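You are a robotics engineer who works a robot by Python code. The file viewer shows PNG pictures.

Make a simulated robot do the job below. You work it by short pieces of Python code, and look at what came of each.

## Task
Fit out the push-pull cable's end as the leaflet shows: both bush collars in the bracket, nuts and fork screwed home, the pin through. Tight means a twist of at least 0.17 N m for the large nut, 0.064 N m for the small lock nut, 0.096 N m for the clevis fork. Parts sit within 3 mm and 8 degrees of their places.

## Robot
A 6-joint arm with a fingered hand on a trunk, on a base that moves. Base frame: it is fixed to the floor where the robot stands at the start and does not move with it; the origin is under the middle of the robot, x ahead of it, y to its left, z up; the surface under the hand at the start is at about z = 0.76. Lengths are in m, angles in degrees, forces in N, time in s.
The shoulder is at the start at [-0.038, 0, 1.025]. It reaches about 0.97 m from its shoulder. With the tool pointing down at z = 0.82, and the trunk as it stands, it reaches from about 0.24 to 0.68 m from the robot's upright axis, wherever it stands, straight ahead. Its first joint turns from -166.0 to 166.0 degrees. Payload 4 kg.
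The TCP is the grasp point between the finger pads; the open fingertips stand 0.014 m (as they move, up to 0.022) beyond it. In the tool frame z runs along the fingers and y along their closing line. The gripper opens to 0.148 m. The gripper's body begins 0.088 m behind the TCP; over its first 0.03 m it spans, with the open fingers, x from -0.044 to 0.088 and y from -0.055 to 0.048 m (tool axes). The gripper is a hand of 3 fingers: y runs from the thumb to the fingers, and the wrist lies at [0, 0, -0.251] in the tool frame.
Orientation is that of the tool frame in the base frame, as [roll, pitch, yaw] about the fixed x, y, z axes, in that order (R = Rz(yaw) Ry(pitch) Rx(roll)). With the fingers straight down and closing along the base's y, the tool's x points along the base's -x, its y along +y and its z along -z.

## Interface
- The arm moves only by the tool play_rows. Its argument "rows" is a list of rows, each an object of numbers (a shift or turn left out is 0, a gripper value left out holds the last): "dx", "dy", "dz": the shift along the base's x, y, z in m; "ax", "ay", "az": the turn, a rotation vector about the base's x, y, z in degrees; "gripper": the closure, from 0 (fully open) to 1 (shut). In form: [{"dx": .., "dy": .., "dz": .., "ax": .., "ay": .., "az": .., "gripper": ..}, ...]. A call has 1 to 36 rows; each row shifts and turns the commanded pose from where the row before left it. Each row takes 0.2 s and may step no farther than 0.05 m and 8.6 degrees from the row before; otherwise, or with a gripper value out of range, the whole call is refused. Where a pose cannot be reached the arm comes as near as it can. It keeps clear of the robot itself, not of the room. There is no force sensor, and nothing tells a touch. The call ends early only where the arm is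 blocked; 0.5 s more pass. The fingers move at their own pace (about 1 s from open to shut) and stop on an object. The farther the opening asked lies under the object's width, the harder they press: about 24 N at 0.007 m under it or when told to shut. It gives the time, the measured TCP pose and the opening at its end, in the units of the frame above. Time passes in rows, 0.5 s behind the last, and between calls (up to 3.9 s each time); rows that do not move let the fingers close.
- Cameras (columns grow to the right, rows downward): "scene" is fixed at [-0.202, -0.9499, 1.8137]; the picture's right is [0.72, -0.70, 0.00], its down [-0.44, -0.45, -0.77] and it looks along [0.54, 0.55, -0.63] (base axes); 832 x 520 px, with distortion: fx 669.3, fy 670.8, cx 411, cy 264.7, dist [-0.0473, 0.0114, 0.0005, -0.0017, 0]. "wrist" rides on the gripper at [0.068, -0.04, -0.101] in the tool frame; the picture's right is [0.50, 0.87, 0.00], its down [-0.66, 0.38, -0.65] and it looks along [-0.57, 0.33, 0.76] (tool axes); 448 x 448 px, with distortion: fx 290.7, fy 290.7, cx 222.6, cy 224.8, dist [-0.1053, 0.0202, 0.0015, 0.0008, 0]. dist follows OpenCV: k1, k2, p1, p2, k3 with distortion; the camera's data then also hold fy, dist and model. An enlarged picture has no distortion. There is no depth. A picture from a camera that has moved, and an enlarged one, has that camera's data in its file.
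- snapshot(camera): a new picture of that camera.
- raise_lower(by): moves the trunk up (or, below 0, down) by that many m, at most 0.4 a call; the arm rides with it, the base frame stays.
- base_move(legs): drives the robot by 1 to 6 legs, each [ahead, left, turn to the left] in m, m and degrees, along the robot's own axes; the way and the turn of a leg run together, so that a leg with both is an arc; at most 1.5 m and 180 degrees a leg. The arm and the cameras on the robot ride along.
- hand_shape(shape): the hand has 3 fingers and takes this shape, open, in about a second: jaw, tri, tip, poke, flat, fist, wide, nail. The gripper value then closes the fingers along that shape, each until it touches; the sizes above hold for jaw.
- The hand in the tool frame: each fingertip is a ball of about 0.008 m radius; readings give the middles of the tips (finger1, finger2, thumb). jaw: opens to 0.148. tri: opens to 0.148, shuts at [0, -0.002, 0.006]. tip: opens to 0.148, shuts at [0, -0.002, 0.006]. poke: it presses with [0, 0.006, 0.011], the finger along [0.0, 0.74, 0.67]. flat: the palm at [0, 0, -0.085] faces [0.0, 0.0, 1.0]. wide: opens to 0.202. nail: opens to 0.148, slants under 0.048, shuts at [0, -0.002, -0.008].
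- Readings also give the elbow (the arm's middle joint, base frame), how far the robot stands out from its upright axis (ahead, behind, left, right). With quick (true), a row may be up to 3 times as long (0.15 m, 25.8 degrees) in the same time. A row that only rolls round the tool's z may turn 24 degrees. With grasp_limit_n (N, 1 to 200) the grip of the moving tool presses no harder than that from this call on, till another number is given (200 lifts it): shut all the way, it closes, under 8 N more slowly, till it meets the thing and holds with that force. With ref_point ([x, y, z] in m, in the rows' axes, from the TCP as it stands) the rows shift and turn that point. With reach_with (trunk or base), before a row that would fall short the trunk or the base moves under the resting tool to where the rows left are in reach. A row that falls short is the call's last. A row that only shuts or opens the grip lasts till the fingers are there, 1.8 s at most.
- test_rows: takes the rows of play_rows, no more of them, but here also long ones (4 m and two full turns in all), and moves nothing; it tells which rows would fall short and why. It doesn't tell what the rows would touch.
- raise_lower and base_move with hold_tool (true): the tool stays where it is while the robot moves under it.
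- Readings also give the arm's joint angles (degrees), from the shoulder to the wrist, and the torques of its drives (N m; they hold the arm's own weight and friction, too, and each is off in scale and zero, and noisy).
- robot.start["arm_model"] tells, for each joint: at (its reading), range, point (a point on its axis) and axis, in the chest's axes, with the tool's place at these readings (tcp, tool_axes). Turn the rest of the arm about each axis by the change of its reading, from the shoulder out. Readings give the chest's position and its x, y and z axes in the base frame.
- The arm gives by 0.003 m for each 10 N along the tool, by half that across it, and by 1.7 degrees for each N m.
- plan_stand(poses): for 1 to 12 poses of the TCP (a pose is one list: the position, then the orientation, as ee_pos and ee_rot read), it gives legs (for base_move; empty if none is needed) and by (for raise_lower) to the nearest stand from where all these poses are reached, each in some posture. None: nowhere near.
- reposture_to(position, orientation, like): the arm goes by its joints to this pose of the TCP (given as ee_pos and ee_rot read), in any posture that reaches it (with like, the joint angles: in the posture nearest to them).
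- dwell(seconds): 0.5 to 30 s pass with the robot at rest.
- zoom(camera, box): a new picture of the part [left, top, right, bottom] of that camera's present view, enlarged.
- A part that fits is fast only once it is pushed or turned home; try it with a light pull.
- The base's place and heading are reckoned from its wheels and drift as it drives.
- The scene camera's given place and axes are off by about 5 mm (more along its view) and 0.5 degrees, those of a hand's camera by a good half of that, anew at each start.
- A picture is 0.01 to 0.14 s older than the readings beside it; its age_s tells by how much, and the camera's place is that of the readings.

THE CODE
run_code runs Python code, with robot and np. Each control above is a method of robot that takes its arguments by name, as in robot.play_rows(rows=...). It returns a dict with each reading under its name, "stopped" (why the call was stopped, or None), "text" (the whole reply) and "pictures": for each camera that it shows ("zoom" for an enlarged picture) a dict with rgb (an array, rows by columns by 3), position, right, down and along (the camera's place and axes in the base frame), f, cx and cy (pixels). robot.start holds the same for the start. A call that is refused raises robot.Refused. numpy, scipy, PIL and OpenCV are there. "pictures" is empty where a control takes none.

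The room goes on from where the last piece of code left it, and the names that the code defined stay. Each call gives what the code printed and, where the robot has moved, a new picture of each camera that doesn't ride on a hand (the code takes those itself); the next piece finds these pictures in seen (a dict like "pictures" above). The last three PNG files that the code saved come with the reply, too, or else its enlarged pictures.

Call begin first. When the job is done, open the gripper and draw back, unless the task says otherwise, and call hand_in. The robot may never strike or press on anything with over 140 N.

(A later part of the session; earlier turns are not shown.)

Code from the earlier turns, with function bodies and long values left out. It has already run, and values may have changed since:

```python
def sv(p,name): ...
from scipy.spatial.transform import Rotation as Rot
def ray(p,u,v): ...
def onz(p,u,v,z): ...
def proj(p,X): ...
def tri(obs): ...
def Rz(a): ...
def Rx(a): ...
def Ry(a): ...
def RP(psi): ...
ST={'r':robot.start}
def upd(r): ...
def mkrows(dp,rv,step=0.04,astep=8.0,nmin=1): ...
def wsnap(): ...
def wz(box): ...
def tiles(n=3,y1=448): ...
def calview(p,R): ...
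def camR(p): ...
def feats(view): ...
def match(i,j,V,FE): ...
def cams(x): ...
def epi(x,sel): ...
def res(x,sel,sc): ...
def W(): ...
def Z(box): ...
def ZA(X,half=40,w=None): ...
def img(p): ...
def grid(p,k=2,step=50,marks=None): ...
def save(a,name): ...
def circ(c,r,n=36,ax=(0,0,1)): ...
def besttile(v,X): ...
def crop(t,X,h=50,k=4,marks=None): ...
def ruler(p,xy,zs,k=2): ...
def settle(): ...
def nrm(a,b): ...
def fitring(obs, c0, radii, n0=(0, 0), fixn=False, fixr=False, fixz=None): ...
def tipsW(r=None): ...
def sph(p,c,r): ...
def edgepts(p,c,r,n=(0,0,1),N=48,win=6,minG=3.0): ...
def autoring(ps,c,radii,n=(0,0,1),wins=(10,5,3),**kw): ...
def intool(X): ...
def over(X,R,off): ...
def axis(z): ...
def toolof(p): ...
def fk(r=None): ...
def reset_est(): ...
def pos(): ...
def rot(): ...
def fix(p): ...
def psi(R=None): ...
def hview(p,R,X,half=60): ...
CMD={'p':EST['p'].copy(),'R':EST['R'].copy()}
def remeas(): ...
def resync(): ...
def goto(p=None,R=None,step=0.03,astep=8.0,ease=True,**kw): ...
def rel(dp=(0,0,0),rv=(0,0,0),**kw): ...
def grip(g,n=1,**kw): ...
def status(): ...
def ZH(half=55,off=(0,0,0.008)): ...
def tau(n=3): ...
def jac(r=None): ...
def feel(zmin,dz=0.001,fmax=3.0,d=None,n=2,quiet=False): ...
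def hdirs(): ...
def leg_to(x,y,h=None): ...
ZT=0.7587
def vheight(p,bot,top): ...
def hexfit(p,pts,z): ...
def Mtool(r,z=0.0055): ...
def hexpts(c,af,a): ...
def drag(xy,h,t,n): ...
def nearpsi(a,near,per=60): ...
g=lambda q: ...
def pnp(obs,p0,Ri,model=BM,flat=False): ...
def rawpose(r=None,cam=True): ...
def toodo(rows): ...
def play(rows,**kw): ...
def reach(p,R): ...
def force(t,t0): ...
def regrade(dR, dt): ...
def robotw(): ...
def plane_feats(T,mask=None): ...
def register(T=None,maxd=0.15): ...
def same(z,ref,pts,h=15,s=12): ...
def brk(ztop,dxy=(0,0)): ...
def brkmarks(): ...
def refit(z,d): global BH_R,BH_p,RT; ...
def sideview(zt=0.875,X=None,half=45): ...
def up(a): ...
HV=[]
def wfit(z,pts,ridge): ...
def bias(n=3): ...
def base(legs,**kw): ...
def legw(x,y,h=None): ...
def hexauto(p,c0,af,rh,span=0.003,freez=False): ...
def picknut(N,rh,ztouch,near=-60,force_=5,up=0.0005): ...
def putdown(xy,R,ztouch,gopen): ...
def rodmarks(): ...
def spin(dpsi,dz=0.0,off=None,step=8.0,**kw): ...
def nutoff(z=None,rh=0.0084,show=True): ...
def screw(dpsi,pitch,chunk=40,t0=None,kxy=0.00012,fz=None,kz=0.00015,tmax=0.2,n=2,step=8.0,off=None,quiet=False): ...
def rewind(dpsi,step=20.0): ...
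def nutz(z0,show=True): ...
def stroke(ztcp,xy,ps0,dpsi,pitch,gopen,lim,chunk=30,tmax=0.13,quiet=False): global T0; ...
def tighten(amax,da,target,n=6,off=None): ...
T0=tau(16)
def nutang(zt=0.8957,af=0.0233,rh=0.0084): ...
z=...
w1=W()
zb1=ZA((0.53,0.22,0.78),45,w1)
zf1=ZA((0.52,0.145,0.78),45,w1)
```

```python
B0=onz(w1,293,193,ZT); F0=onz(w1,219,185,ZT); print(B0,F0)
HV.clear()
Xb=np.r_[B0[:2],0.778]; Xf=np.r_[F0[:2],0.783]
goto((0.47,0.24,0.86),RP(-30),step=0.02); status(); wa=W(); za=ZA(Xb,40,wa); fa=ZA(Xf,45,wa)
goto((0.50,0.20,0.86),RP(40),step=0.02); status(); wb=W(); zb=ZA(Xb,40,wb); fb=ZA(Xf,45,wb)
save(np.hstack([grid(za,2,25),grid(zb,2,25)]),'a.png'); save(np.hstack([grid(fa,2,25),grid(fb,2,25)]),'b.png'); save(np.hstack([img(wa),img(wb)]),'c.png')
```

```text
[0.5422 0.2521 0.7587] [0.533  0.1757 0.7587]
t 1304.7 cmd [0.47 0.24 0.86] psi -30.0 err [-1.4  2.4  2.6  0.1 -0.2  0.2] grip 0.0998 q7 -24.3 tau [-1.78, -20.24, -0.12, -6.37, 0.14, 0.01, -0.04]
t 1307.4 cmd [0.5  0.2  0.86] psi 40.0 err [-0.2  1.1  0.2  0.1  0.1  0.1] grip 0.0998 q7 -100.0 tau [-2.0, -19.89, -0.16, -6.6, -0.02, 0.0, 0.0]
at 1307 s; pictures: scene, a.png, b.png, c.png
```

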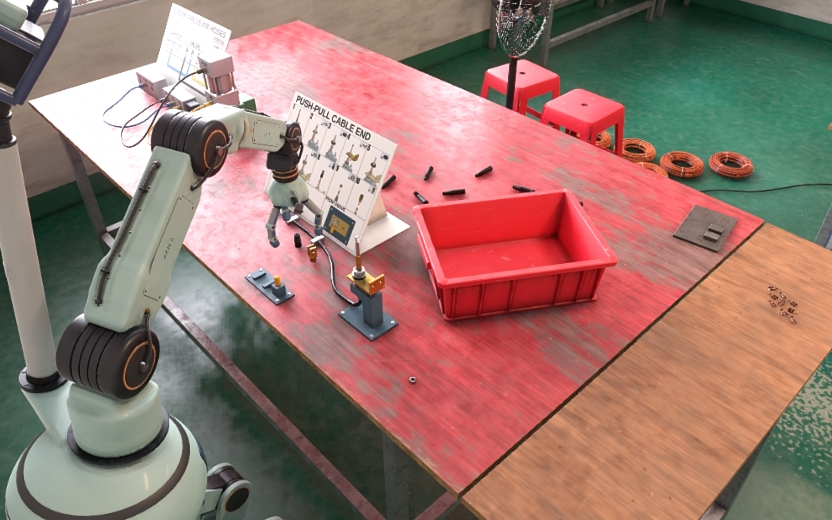

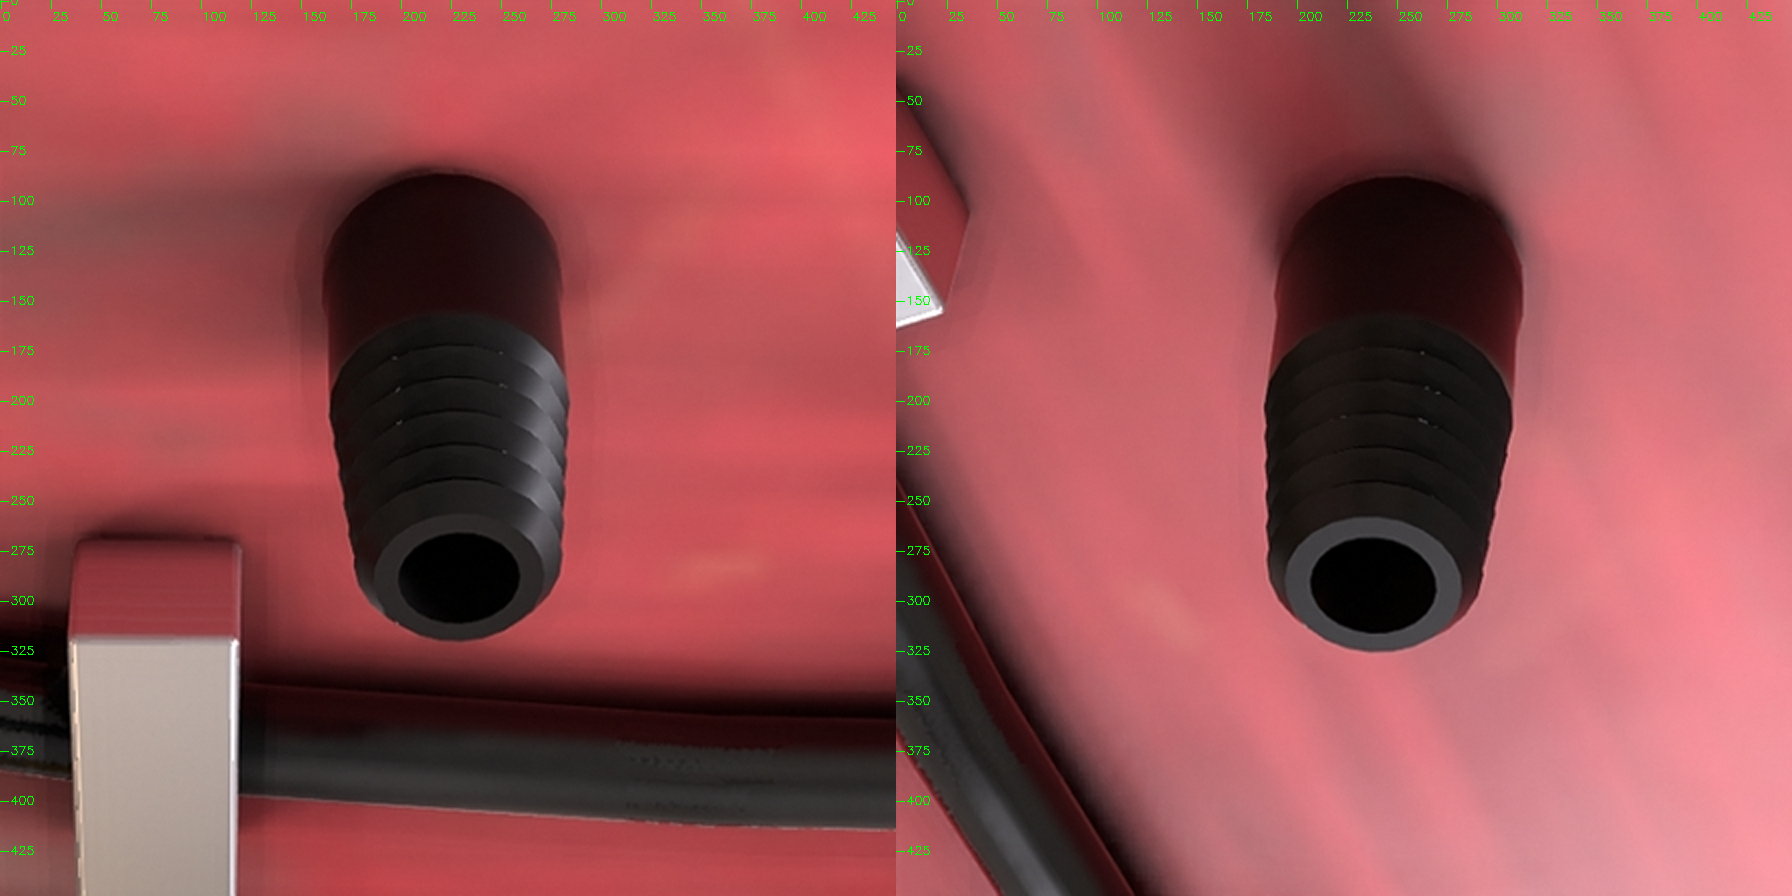

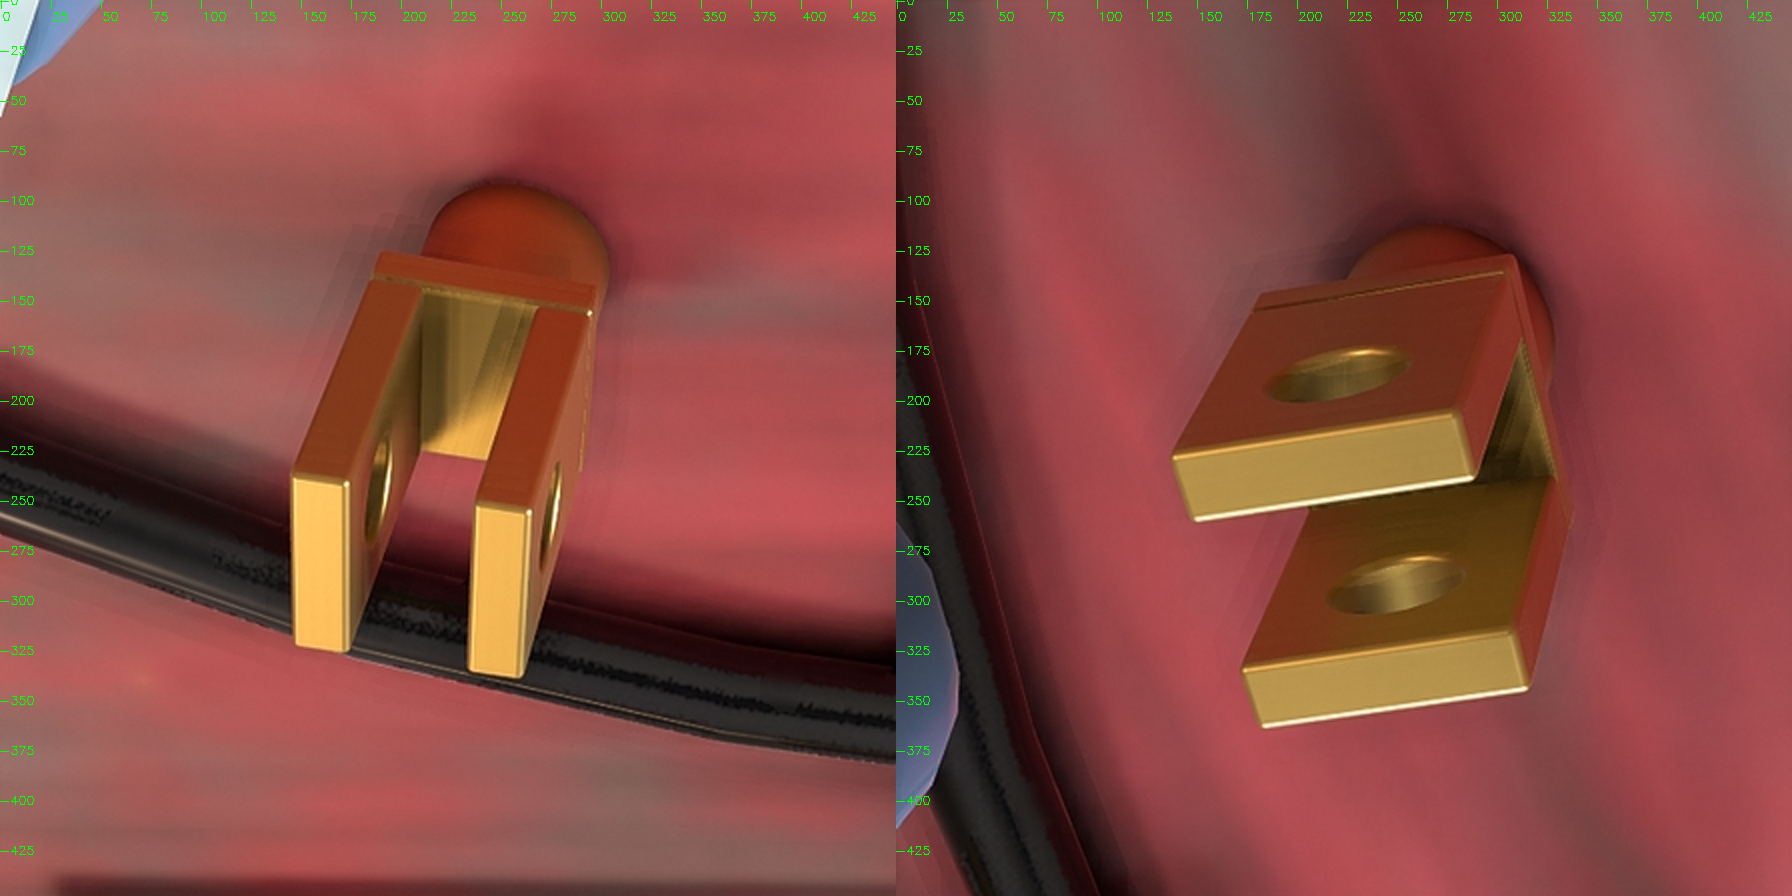

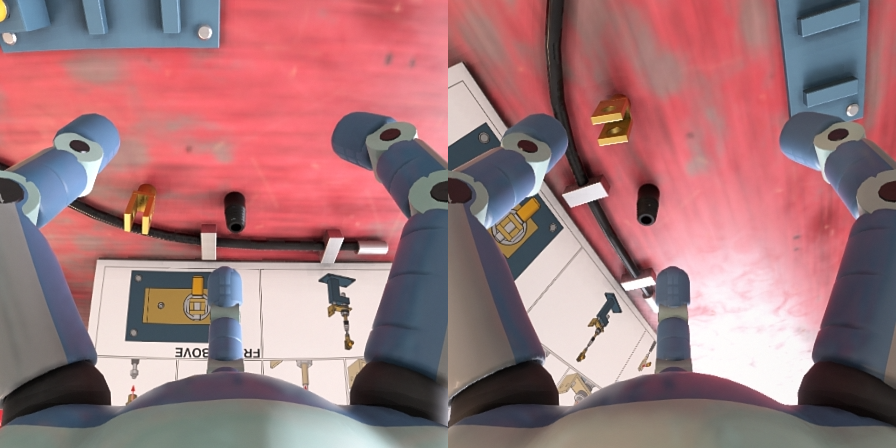

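```python
BT,e=tri([(za,229.5,288.5),(zb,238.5,292.5)]); print('boot top',BT,e)
c,n,rr,e=autoring([za,zb],BT,[0.0043,0.006],fixn=True,wins=(5,3,2)); print(c,rr,e); BT=c
for z,pts in ((za,[(162,140),(222,87),(280,135)]),(zb,[(189,135),(250,88),(313,138)])):
    print([np.round(np.linalg.norm(onz(z,u,v,ZT)[:2]-BT[:2])*1000,1) for u,v in pts])
# fork corners. fa: left cheek (y low), near = x low ; fb: camera from -y
cor={'LnO':((146,237),(282,205)),'LfO':((147,322),(138,228)),'RnO':((266,255),(316,344)),'RfO':((261,338),(184,363)),'LnI':((174,241),(289,238)),'LfI':((174,326),(149,260)),'RnI':((238,251),(309,314)),'RfI':((234,334),(173,334))}
FC={}
for k,(a,b) in cor.items():
    FC[k],e=tri([(fa,*a),(fb,*b)]); print(k,FC[k],e)
FT=np.mean(list(FC.values()),0); ey=(FC['RnO']+FC['RfO']-FC['LnO']-FC['LfO'])/2; ex=(FC['LfO']+FC['RfO']-FC['LnO']-FC['RnO'])/2
print('fork top',FT,'ey',ey,np.linalg.norm(ey),np.degrees(np.arctan2(ey[1],ey[0])),'ex',ex,np.linalg.norm(ex),'gap',np.linalg.norm((FC['RnI']+FC['RfI']-FC['LnI']-FC['LfI'])/2))
def onplane(p,u,v,X,n):
    o,d=ray(p,u,v); return o+d*((X-o)@n)/(d@n)
ny=ey/np.linalg.norm(ey)
for uv in ((183,194),(257,180),(222,174),(218,200),(305,127),(183,146),(303,135)): print(uv,onplane(fb,*uv,FC['LnO'],ny))
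nx=ex/np.linalg.norm(ex)
for uv in ((190,126),(298,143),(212,143),(268,152)): print(uv,onplane(fa,*uv,FC['LnO'],nx))
print([np.round(np.linalg.norm(onz(fa,u,v,ZT)[:2]-FT[:2])*1000,1) for u,v in ((214,112),(255,92),(304,130))])
```

```text
boot top [0.5391 0.2519 0.7955] [0.19, 0.19]
[0.5391 0.2518 0.7956] [0.0042 0.006 ] 0.16474190631968877
[np.float64(9.0), np.float64(8.7), np.float64(9.6)]
[np.float64(9.5), np.float64(9.1), np.float64(9.4)]
LnO [0.5196 0.1699 0.8024] [0.3, 0.3]
LfO [0.5368 0.1664 0.8024] [0.16, 0.16]
RnO [0.5233 0.1871 0.802 ] [0.26, 0.26]
RfO [0.5402 0.1836 0.8021] [0.27, 0.27]
LnI [0.5206 0.1738 0.8021] [0.28, 0.28]
LfI [0.5377 0.1704 0.8022] [0.26, 0.26]
RnI [0.5224 0.1831 0.8023] [0.25, 0.25]
RfI [0.5395 0.1796 0.8022] [0.13, 0.13]
fork top [0.53   0.1767 0.8022] ey [ 0.0036  0.0172 -0.0003] 0.017582399883315766 78.20753449091245 ex [ 0.0171 -0.0035  0.0001] 0.017410043573269512 gap 0.009437088966539709
(183, 194) [0.533  0.1669 0.7927]
(257, 180) [0.5239 0.1688 0.7916]
(222, 174) [0.5289 0.1677 0.7874]
(218, 200) [0.5279 0.168  0.7967]
(305, 127) [0.5198 0.1693 0.7733]
(183, 146) [0.5363 0.1659 0.7735]
(303, 135) [0.5197 0.1694 0.7766]
(190, 126) [0.5197 0.1699 0.7733]
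(298, 143) [0.5232 0.1871 0.773 ]
(212, 143) [0.5206 0.1741 0.7769]
(268, 152) [0.5224 0.183  0.7769]
[np.float64(8.1), np.float64(7.6), np.float64(7.9)]
at 1307 s; pictures: none, as the robot has not moved
```

```python
print([np.round(onz(za,u,v,ZT),4) for u,v in ((38,270),(120,272))])
BOOT=BT.copy(); FORK=dict(top=FT.copy(),ang=78.2)
grip(0.78,1)
goto((0.5391,0.2518,0.86),RP(30),step=0.02); goto(np.r_[BOOT[:2],0.815]-bias(1),RP(30),step=0.012); status()
z=ZA(BOOT-[0,0,0.01],55); c,n,rr,e=autoring([z],BOOT,[0.0042,0.006],fixn=True,fixz=BOOT[2],fixr=True,wins=(10,5,3)); print(c,e,c-pos(),ST['r']['fingertips'])
save(grid(z,2,50,marks=[circ(c,0.006,24),circ(np.r_[c[:2],ZT],0.0091,24)]),'a.png')
```

```text
[array([0.5676, 0.2222, 0.7587]), array([0.568 , 0.236 , 0.7587])]
t 1312.3 cmd [0.5378 0.25   0.8145] psi 30.0 err [0.7 1.1 1.3 0.2 0.  0.3] grip 0.0324 q7 -88.6 tau [-2.13, -23.31, -0.32, -6.2, 0.02, 0.12, -0.03]
[0.5402 0.2512 0.7956] 0.06876918177702142 [ 0.0017  0.0001 -0.0201] [[0.0212, 0.012, 0.0062], [-0.0211, 0.0125, 0.0061], [-0.0002, -0.0244, 0.0065]]
at 1312 s; pictures: scene, a.png
```

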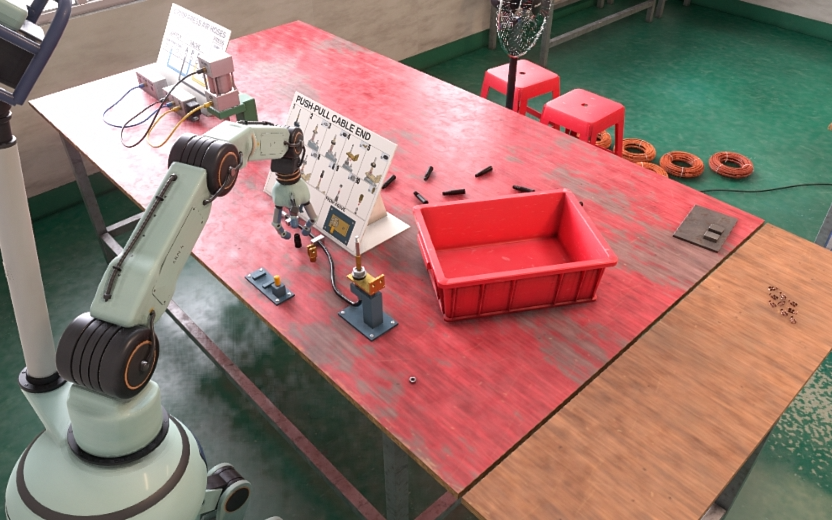

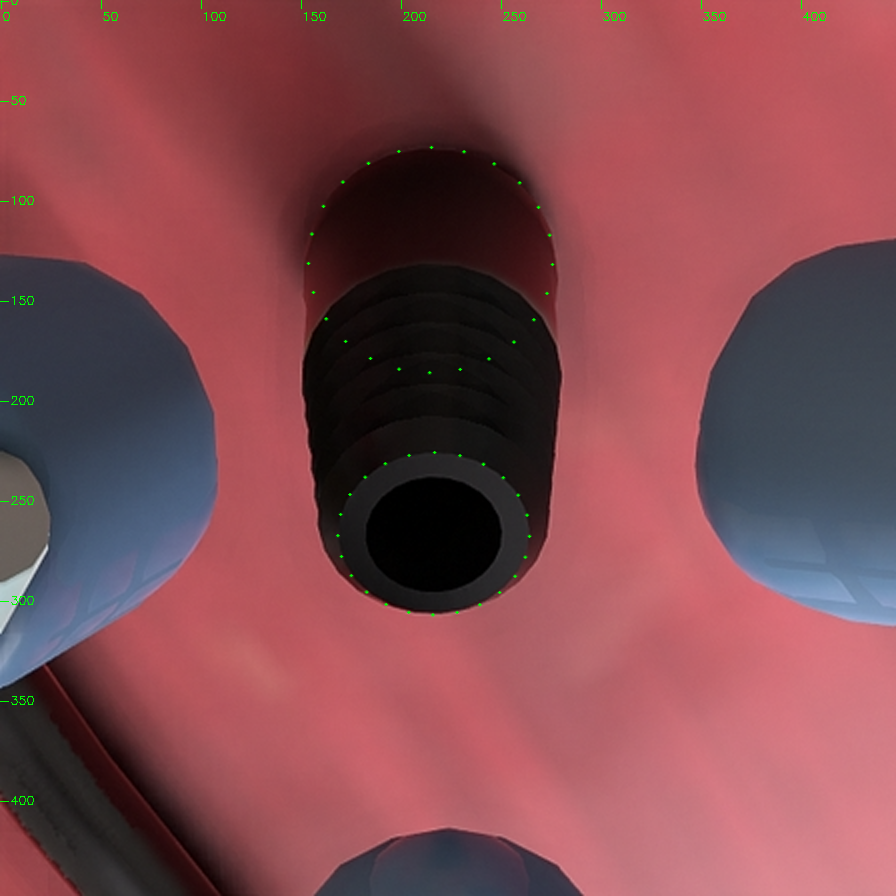

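```python
d=c-pos()
goto(CMD['p']+[d[0],d[1],0.790-pos()[2]],step=0.008); status()
goto(np.r_[CMD['p'][:2],0.7785-bias(2)[2]],step=0.004); status()
z=ZA(BOOT-[0,0,0.015],75); c,n,rr,e=autoring([z],c,[0.0042,0.006],fixn=True,fixz=BOOT[2],fixr=True,wins=(10,5,3)); print(c,e,c-pos())
save(grid(z,2,50,marks=[circ(c,0.006,24),circ(np.r_[c[:2],ZT],0.0091,24)]),'a.png')
```

```text
t 1314.0 cmd [0.5395 0.2501 0.7887] psi 30.0 err [-0.3 -0.2  0.6  0.2  0.1  0.3] grip 0.0324 q7 -88.7 tau [-1.86, -23.49, 0.04, -6.66, 0.03, -0.02, -0.01]
t 1315.0 cmd [0.5395 0.2501 0.7776] psi 30.0 err [ 0.3 -1.   2.3  0.2  0.   0.3] grip 0.0324 q7 -88.7 tau [-2.07, -23.44, -0.05, -6.12, -0.07, -0.02, 0.02]
[0.5397 0.2512 0.7956] 0.10438264828415775 [-0.      0.002   0.0157]
at 1315 s; pictures: scene, a.png
```

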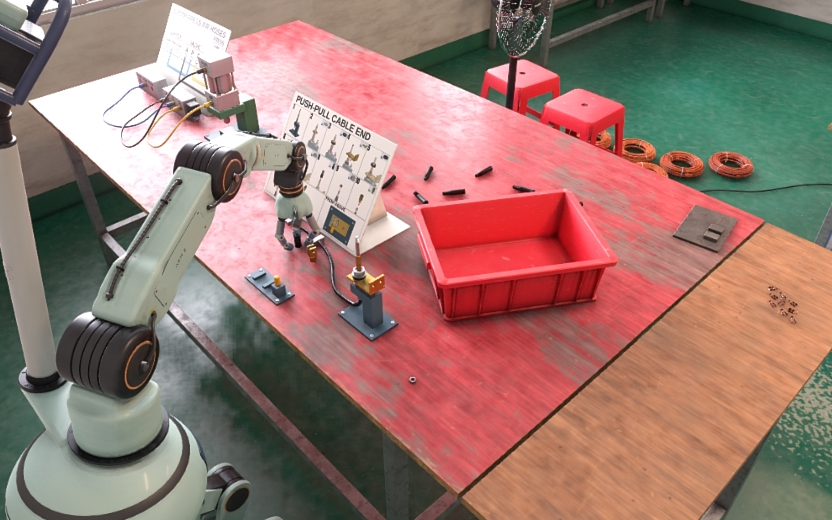

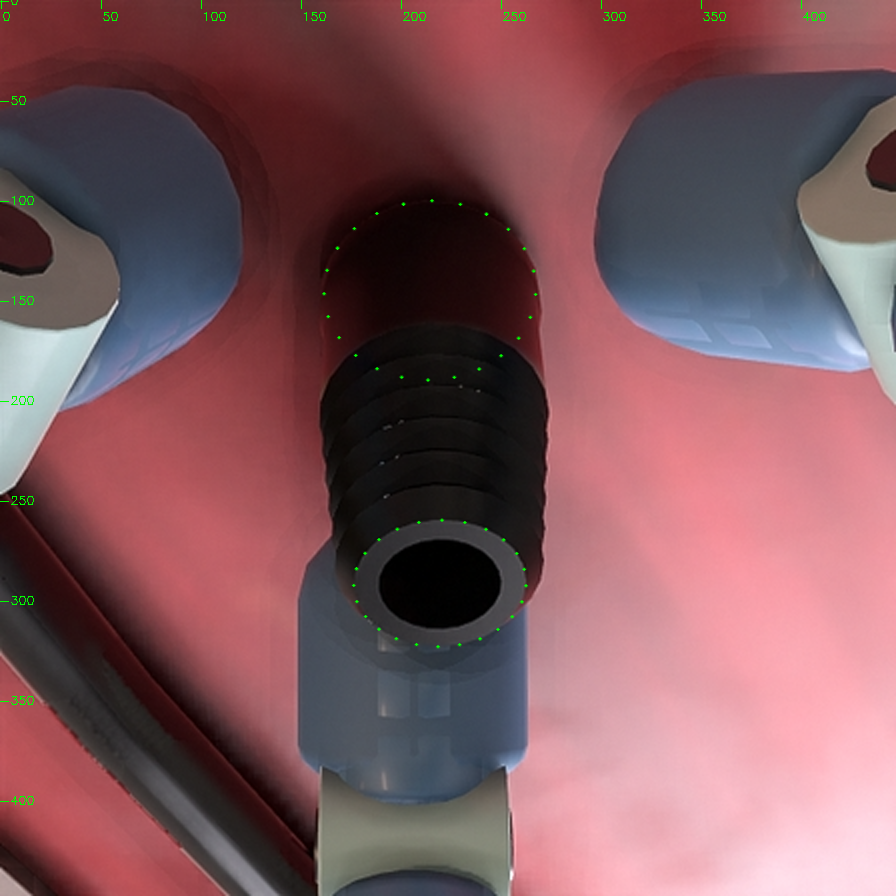

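```python
rel((0,0.0018,-0.0012),step=0.002); status()
z=ZA(BOOT-[0,0,0.015],75); c,n,rr,e=autoring([z],c,[0.0042,0.006],fixn=True,fixz=BOOT[2],fixr=True,wins=(10,5,3)); d=c-pos(); print(d)
if np.linalg.norm(d[:2])>0.0007: rel((d[0]*0.8,d[1]*0.8,0),step=0.002); status()
grip(0.84,2); r=grip(1.0,4,grasp_limit_n=7); zg=pos()[2]; print(r['grip_width'],r['fingertips'],pos())
z=ZA(BOOT-[0,0,0.015],75); c1,n,rr,e=autoring([z],c,[0.0042,0.006],fixn=True,fixz=BOOT[2],fixr=True,wins=(10,5,3)); hb_top=intool(c1); print('top in tool',hb_top)
rel((0,0,0.012),step=0.004); rel((0,0,0.03),step=0.01); status()
z2=ZH(75,(0,0,-0.002))
X=pos()+rot()@hb_top; c2,n,rr,e=autoring([z2],X,[0.0042,0.006],fixn=True,fixz=X[2],fixr=True,wins=(10,5,3)); print('top in tool',intool(c2),e)
save(np.hstack([grid(z,2,50,marks=[circ(c1,0.006,24),circ(np.r_[c1[:2],ZT],0.0091,24)]),grid(z2,2,50,marks=[circ(c2,0.006,24),circ(c2-[0,0,0.0369],0.0091,24)])]),'a.png')
```

```text
t 1315.8 cmd [0.5395 0.2519 0.7764] psi 30.0 err [1.  0.3 1.9 0.2 0.  0.3] grip 0.0324 q7 -88.6 tau [-1.84, -23.15, 0.06, -6.63, 0.08, 0.06, -0.05]
[-0.0009 -0.0002  0.0173]
t 1316.5 cmd [0.5388 0.2518 0.7764] psi 30.0 err [ 0.7 -0.2  1.2  0.2  0.   0.3] grip 0.0324 q7 -88.6 tau [-1.77, -23.12, 0.01, -6.65, 0.08, 0.11, -0.06]
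0.0204 [[0.0125, 0.0085, 0.004], [-0.0118, 0.0066, 0.0043], [-0.0005, -0.0164, 0.0052]] [0.5395 0.2515 0.7776]
top in tool [-0.      0.0001 -0.018 ]
t 1321.7 cmd [0.5388 0.2518 0.8184] psi 30.0 err [1.4 0.8 2.  0.2 0.  0.3] grip 0.0204 q7 -88.6 tau [-1.43, -22.66, 0.41, -7.03, 0.11, 0.16, -0.07]
top in tool [ 0.0004 -0.0001 -0.018 ] 0.255753574197853
at 1322 s; pictures: scene, a.png
```

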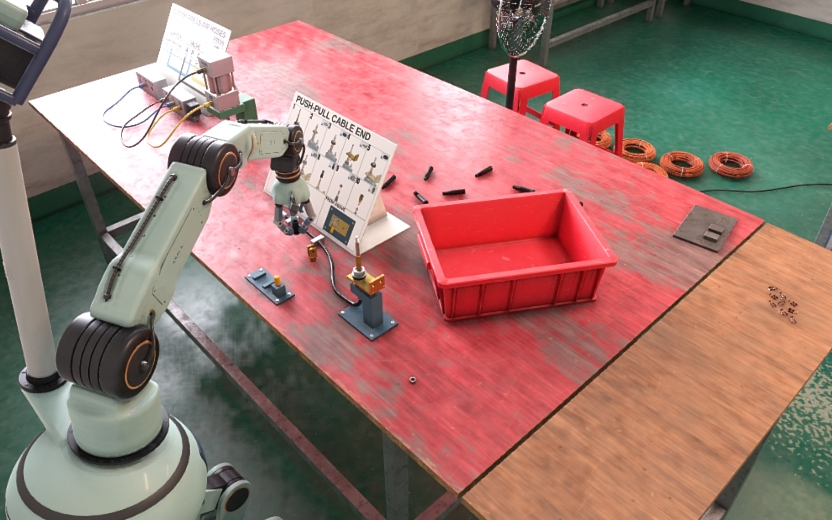

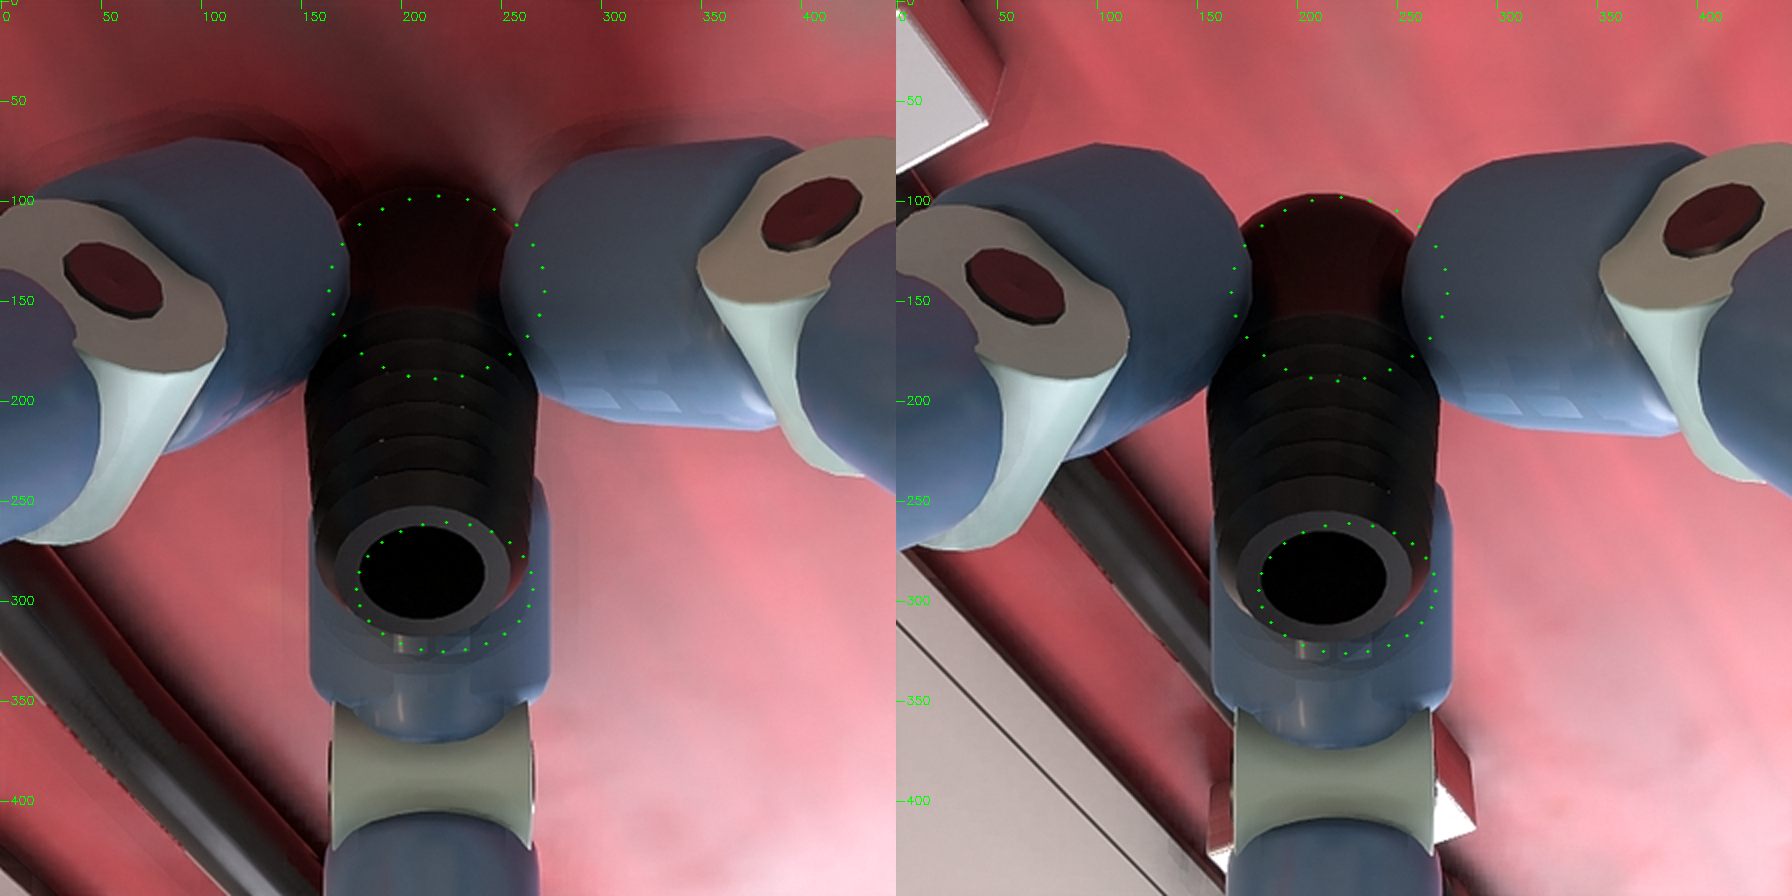

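```python
X=onz(z2,213.5,288,pos()[2]+0.018); c2,n,rr,e=autoring([z2],X,[0.0042,0.006],fixn=True,fixz=X[2],fixr=True,wins=(4,3,2)); hb_top=intool(c2); print(hb_top,e)
Xb=c2-[0,0,0.0369]
cb,n,rr,e=fitring([(z2,0,[(178,112),(190,103),(203,97.5),(215,96),(228,97.5),(240,102.5),(254,113)])],Xb,[0.0093],fixn=True,fixz=Xb[2],fixr=True); hb_bot=intool(cb); print(hb_bot,e)
goto((0.51,0.22,0.90),RP(30),step=0.025); goto((0.49,0.12,1.03),RP(0),step=0.03)
goto(over(axis(0.9826+0.022),RP(-30),hb_bot),RP(-30),step=0.03); status()
z=ZA(axis(0.992),60); save(grid(z,2,50,marks=[circ(axis(0.9826),0.00275,16),circ(pos()+rot()@hb_bot,0.0093,24)]),'a.png')
```

```text
[ 0.0005 -0.002  -0.018 ] 0.059399607913367014
[-0.0001 -0.001   0.0189] 0.2147650344490776
t 1327.3 cmd [ 0.4873 -0.0625  1.0235] psi -30.0 err [ 0.8 -0.3  1.5  0.1 -0.1 -0. ] grip 0.0199 q7 -59.3 tau [-0.24, -16.05, 0.06, -6.91, -0.03, 0.02, -0.02]
at 1327 s; pictures: scene, a.png
```

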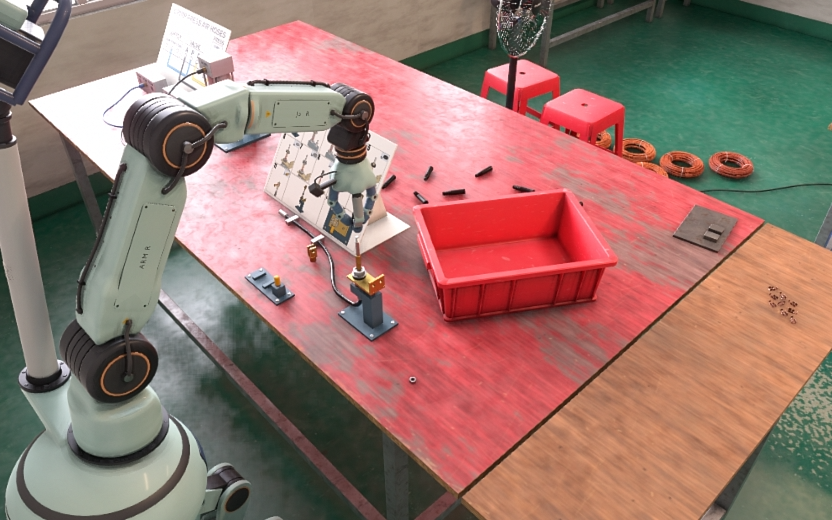

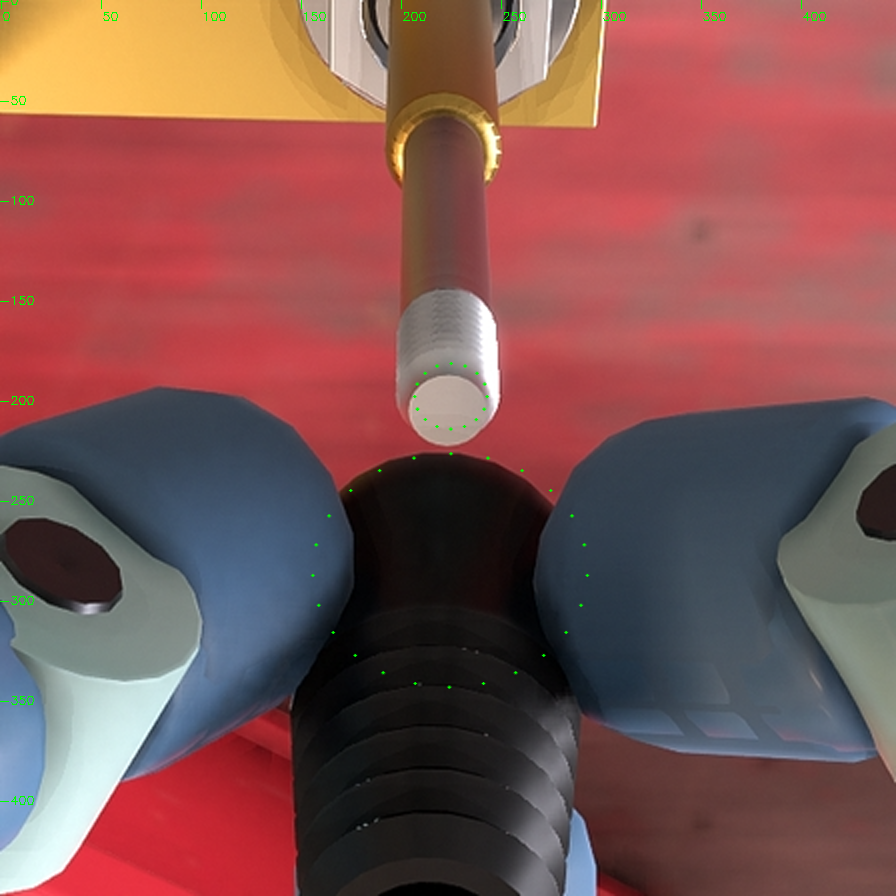

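```python
tipc,n,rr,e=autoring([z],onz(z,223.5,204.5,0.9826),[0.003],fixn=True,fixz=0.9826,wins=(4,3,2)); print('tip',tipc,rr,e)
Xb=pos()+rot()@hb_bot
cb,n,rr,e=fitring([(z,0,[(172,243),(190,232),(205,227.5),(220,226),(235,228),(250,232.5),(264,241),(276,251)])],Xb,[0.0093],fixn=True,fixz=Xb[2],fixr=True); hb_bot=intool(cb); print(hb_bot,e)
z2=ZH(75,(0,0,-0.002)); X=pos()+rot()@hb_top; c2,n,rr,e=autoring([z2],X,[0.0042,0.006],fixn=True,fixz=X[2],fixr=True,wins=(5,3,2)); hb_top=intool(c2); print(hb_top,e)
def squareup(R,axt):
    a=R@axt; a/=np.linalg.norm(a); v=np.cross(a,[0,0,1]); return Rot.from_rotvec(v/np.linalg.norm(v)*np.arcsin(np.linalg.norm(v))).as_matrix()@R, np.degrees(np.arcsin(np.linalg.norm(v)))
Rb,tl=squareup(RP(-30),hb_top-hb_bot); print('tilt',tl)
Rb=Rot.from_rotvec(0.7*Rot.from_matrix(Rb@RP(-30).T).as_rotvec()).as_matrix()@RP(-30)
goto(over(np.r_[tipc[:2],0.9826+0.004],Rb,hb_bot)-bias(1),Rb,step=0.006); status()
Xb=pos()+rot()@hb_bot; print(Xb-tipc)
z=ZA(axis(0.985),60); save(grid(z,2,50,marks=[circ(np.r_[tipc[:2],0.9335],0.0057,24),circ(Xb,0.0093,24)]),'a.png')
```

```text
tip [ 0.488  -0.0635  0.9826] [0.003] 0.09163379891702043
[-0.0004 -0.0017  0.0189] 0.044347846828195155
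[-0.0004 -0.0024 -0.018 ] 0.07587907006750169
tilt 1.106270137217659
t 1328.5 cmd [ 0.4878 -0.0614  1.004 ] psi -30.0 err [ 0.8 -0.1  1.7  0.4 -0.1 -0. ] grip 0.0199 q7 -58.7 tau [-0.01, -16.43, 0.02, -6.54, 0.01, 0.02, 0.02]
[0.     0.0003 0.0042]
at 1329 s; pictures: scene, a.png
```

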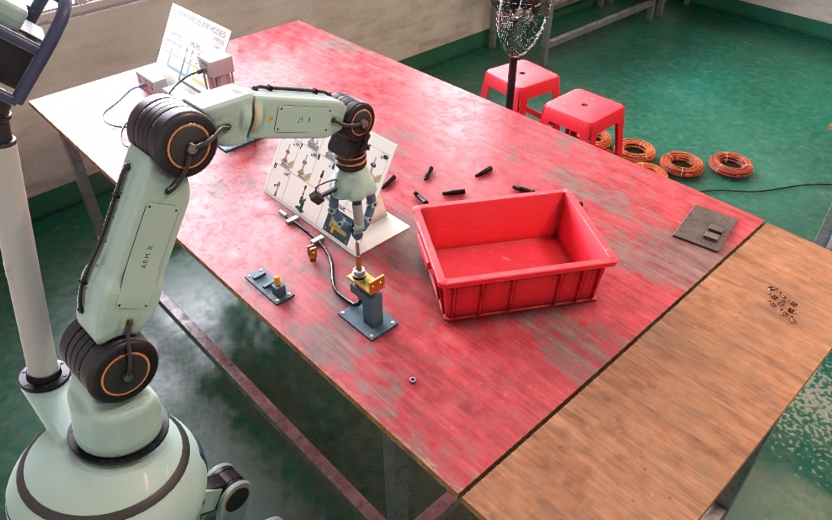

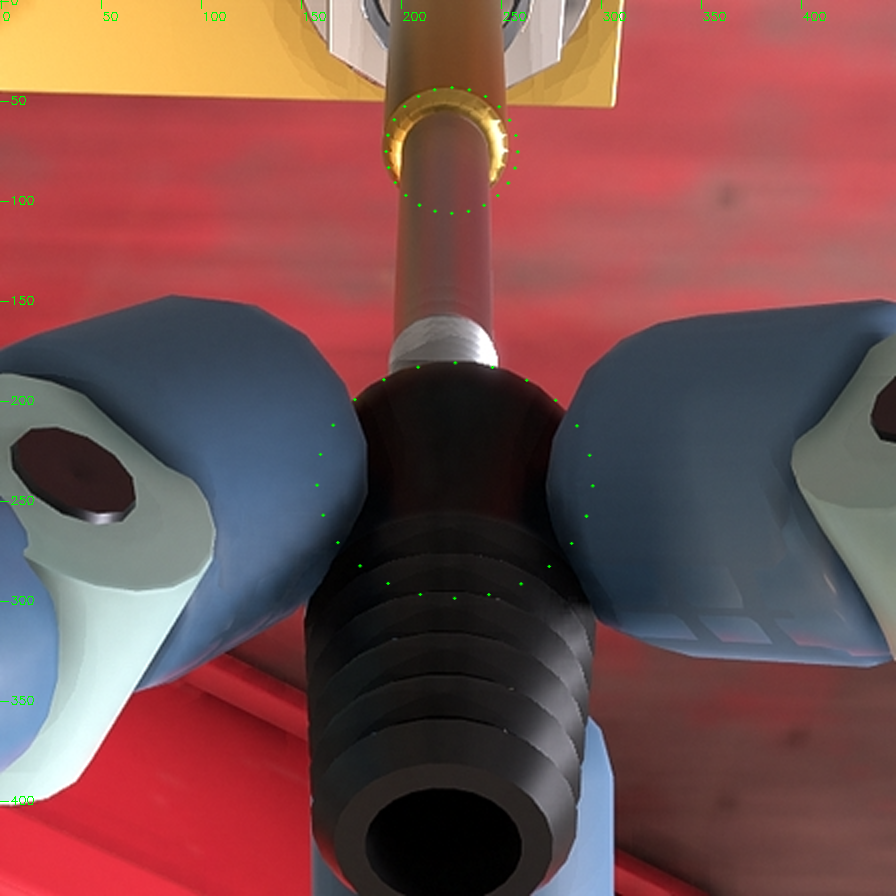

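```python
rel((0,-0.0006,0),step=0.002)
T0=tau(6)
def slide(zmeas,dz=0.002,fmax=4.0,kxy=0.00015,n=2,t0=None):
    t0=T0 if t0 is None else t0
    while pos()[2]>zmeas+0.0003:
        rel((0,0,-min(dz,max(pos()[2]-zmeas,0.0007))),step=0.004); F=force(tau(n),t0)
        print('z %.4f'%pos()[2],'xy',np.round(pos()[:2],4),'F',np.round(F,1),'g',ST['r']['grip_width'])
        if F[2]>fmax: return True
        d=np.r_[np.clip(F[:2]*kxy,-0.0005,0.0005),0]
        if np.linalg.norm(F[:2])>1.2: rel(d,step=0.002)
    return False
print(slide(0.9826+0.0189-0.040,dz=0.003))
z=ZH(75,(0,0,-0.002))
```

```text
z 1.0024 xy [ 0.4875 -0.0604] F [ 0.1  0.1 -0.6] g 0.0199
z 0.9999 xy [ 0.4883 -0.0606] F [-0.   0.  -0.2] g 0.0199
z 0.9970 xy [ 0.4889 -0.0604] F [0.1 0.1 0.2] g 0.0198
z 0.9931 xy [ 0.4879 -0.0604] F [ 0.1  0.  -0.4] g 0.0198
z 0.9904 xy [ 0.4882 -0.0607] F [ 0.1  0.1 -0.3] g 0.0198
z 0.9875 xy [ 0.4881 -0.0608] F [-0.1  0.  -0.2] g 0.0198
z 0.9846 xy [ 0.4873 -0.0616] F [ 0.1  0.1 -0.2] g 0.0198
z 0.9820 xy [ 0.4885 -0.061 ] F [ 0.4 -0.4 -0.1] g 0.0199
z 0.9791 xy [ 0.4885 -0.0616] F [ 1.1  0.1 -0. ] g 0.0199
z 0.9753 xy [ 0.4884 -0.0615] F [ 0.3  0.  -0.5] g 0.0199
z 0.9721 xy [ 0.4891 -0.0607] F [ 0.1  0.2 -0.3] g 0.0199
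z 0.9690 xy [ 0.4893 -0.061 ] F [-0.3 -0.8 -0.4] g 0.0199
z 0.9651 xy [ 0.4888 -0.061 ] F [ 0.2  0.1 -0.8] g 0.0199
z 0.9632 xy [ 0.4881 -0.0614] F [ 0.1  0.1 -0.4] g 0.0199
z 0.9615 xy [ 0.488 -0.061] F [ 0.1  0.1 -0.2] g 0.0199
False
at 1343 s; pictures: scene, 2860_zoom.png
```

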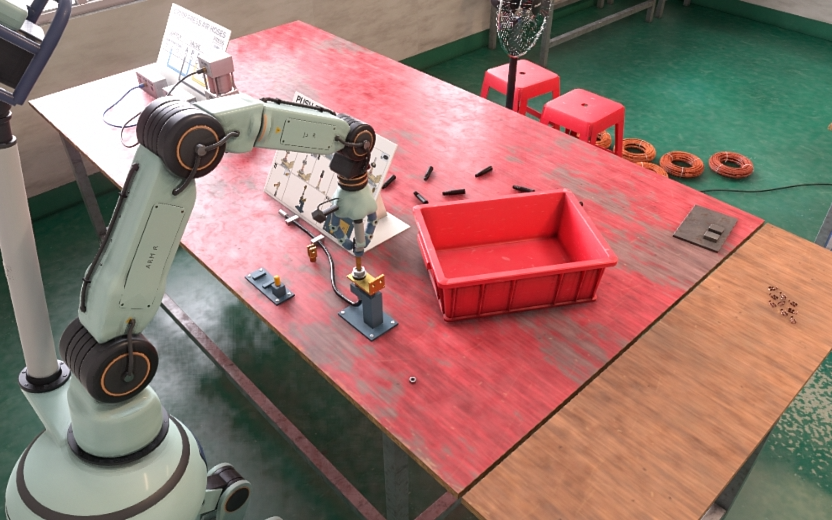

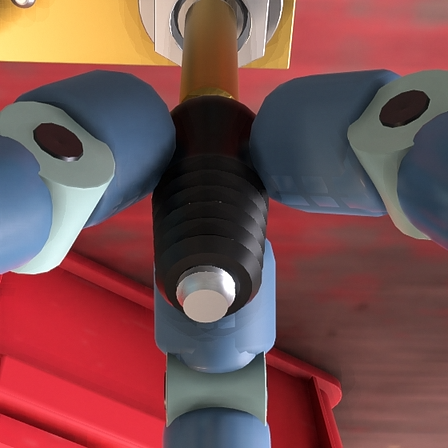

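```python
print(slide(0.920,dz=0.002,fmax=4.0))
print('boot bottom',(pos()+rot()@hb_bot)[2])
z=ZH(80,(0,0,-0.005))
```

```text
z 0.9604 xy [ 0.4885 -0.0613] F [ 0.2  0.2 -0.2] g 0.0198
z 0.9569 xy [ 0.4878 -0.0615] F [ 0.2  0.1 -0.6] g 0.0203
z 0.9553 xy [ 0.4885 -0.0608] F [ 0.3 -0.  -0.4] g 0.0204
z 0.9544 xy [ 0.4881 -0.0607] F [ 1.2 -1.2  0.1] g 0.0204
z 0.9516 xy [ 0.4888 -0.0606] F [ 0.3 -0.7  0.4] g 0.0204
z 0.9511 xy [ 0.4889 -0.0602] F [ 0.2 -0.4  1.3] g 0.0204
z 0.9482 xy [ 0.4886 -0.0603] F [ 0.2 -0.2 -0.3] g 0.0209
z 0.9461 xy [ 0.4886 -0.0608] F [ 1.2 -1.3  0.3] g 0.0199
z 0.9440 xy [ 0.4881 -0.0619] F [ 0.6 -0.2 -0.6] g 0.02
z 0.9417 xy [ 0.4875 -0.0612] F [ 0.7 -0.   0.1] g 0.0201
z 0.9394 xy [ 0.4883 -0.0613] F [0.5 0.1 0. ] g 0.0207
z 0.9369 xy [ 0.488  -0.0617] F [2.4 1.5 0.8] g 0.0207
z 0.9352 xy [ 0.4883 -0.0614] F [ 0.2  0.1 -0.7] g 0.0208
z 0.9344 xy [ 0.4884 -0.0616] F [0.6 0.6 1.3] g 0.0213
z 0.9333 xy [ 0.489  -0.0618] F [1.1 0.6 4.3] g 0.0213
True
boot bottom 0.9143884926558034
at 1359 s; pictures: scene, 2914_zoom.png
```

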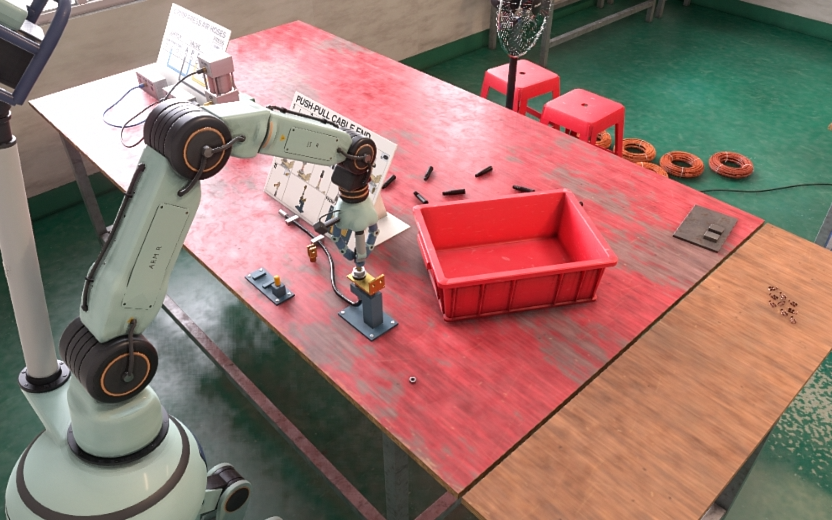

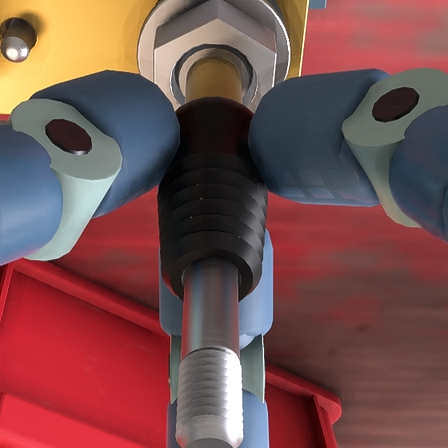

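```python
r=grip(1.0,3,grasp_limit_n=16); print(r['grip_width'],np.round(force(tau(3),T0),1))
def boottop(z0):
    z=ZH(80,(0,0,-0.005))
    return z
ims=[img(ZH(80,(0,0,-0.005)))]
for i in range(12):
    rel((0,0,-0.001),step=0.004); F=force(tau(3),T0); print('cmd %.4f z %.4f'%(CMD['p'][2],pos()[2]),np.round(F,1),ST['r']['grip_width'],ST['r']['fingertips'])
    if F[2]>12: break
    if np.linalg.norm(F[:2])>1.5: rel(np.r_[np.clip(F[:2]*0.00012,-0.0004,0.0004),0],step=0.002)
z=ZH(80,(0,0,-0.005)); ims.append(img(z)); save(np.hstack(ims),'a.png')
```

```text
0.0212 [1.1 0.6 3.9]
cmd 0.9292 z 0.9328 [ 1.7 -0.8  6.2] 0.0212 [[0.0112, 0.0076, 0.0045], [-0.0114, 0.0064, 0.0028], [0.0, -0.0161, 0.0034]]
cmd 0.9282 z 0.9329 [ 0.5 -0.   6.3] 0.0212 [[0.0112, 0.0076, 0.0045], [-0.0114, 0.0064, 0.0028], [0.0, -0.0161, 0.0034]]
cmd 0.9272 z 0.9323 [0.2 0.2 7.9] 0.0215 [[0.0112, 0.0076, 0.003], [-0.0114, 0.0064, 0.0028], [0.0, -0.0161, 0.0034]]
cmd 0.9262 z 0.9322 [0.2 0.2 9.7] 0.0215 [[0.0112, 0.0076, 0.003], [-0.0114, 0.0064, 0.0028], [0.0, -0.0161, 0.0034]]
cmd 0.9252 z 0.9322 [-0.3 -0.  10.4] 0.0217 [[0.0112, 0.0076, 0.003], [-0.0114, 0.0064, 0.0028], [0.0, -0.0161, 0.0034]]
cmd 0.9242 z 0.9323 [ 1.1 -1.3 12.5] 0.0219 [[0.0112, 0.0076, 0.003], [-0.0114, 0.0064, 0.0028], [0.0, -0.0161, 0.0034]]
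at 1367 s; pictures: scene, a.png
```

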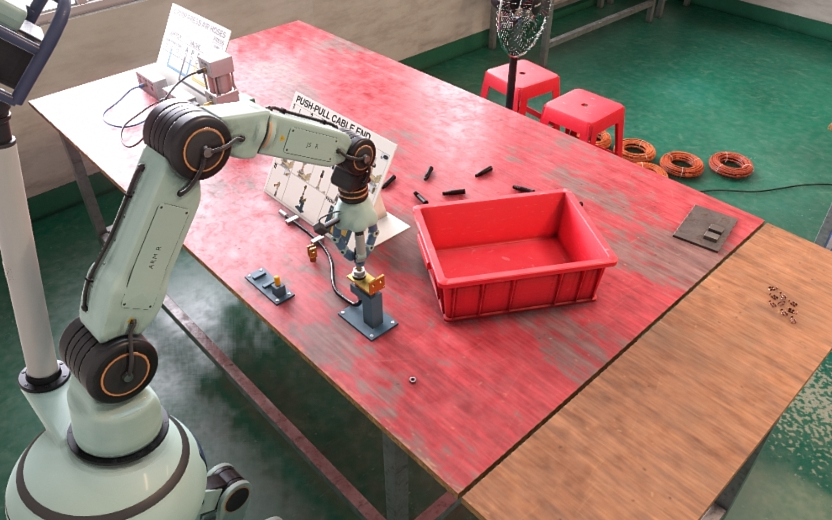

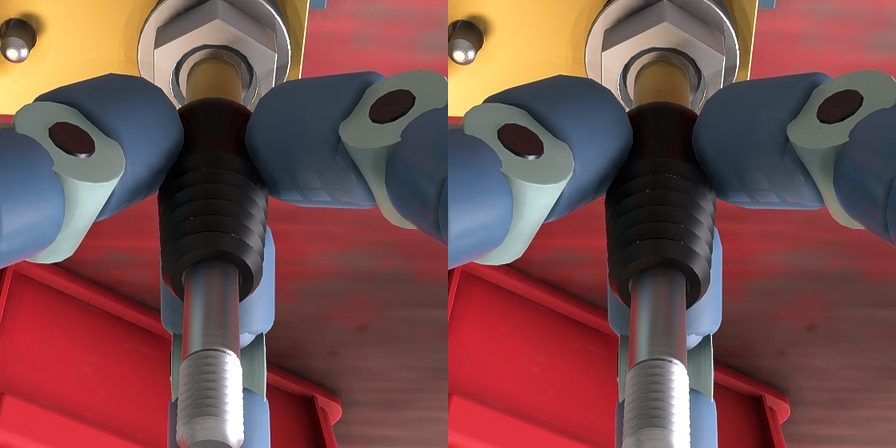

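```python
rel((0,0,0.005),step=0.002); print(np.round(force(tau(3),T0),1),pos())
ims=[img(ZH(80,(0,0,-0.005)))]
for i in range(9):
    rel((0,0,0.0008),step=0.004); F=force(tau(3),T0); print('cmd %.4f z %.4f'%(CMD['p'][2],pos()[2]),np.round(F,1),ST['r']['grip_width'])
    if F[2]<-2.5: break
z=ZH(80,(0,0,-0.005)); ims.append(img(z)); save(np.hstack(ims),'a.png')
```

```text
[-0.   0.2  4.9] [ 0.4895 -0.0619  0.9332]
cmd 0.9300 z 0.9332 [0.1 0.2 4.2] 0.0217
cmd 0.9308 z 0.9338 [0.6 0.  2.7] 0.0217
cmd 0.9316 z 0.9337 [ 0.4 -0.1  1.7] 0.0216
cmd 0.9324 z 0.9345 [ 2.1 -1.   0.5] 0.0212
cmd 0.9332 z 0.9344 [ 1.4 -0.6  1.8] 0.0204
cmd 0.9340 z 0.9347 [-0.9 -1.9  0.2] 0.0204
cmd 0.9348 z 0.9351 [-1.7 -2.3 -1.8] 0.0204
cmd 0.9356 z 0.9353 [-1.  -1.  -4.9] 0.0206
at 1378 s; pictures: scene, a.png
```

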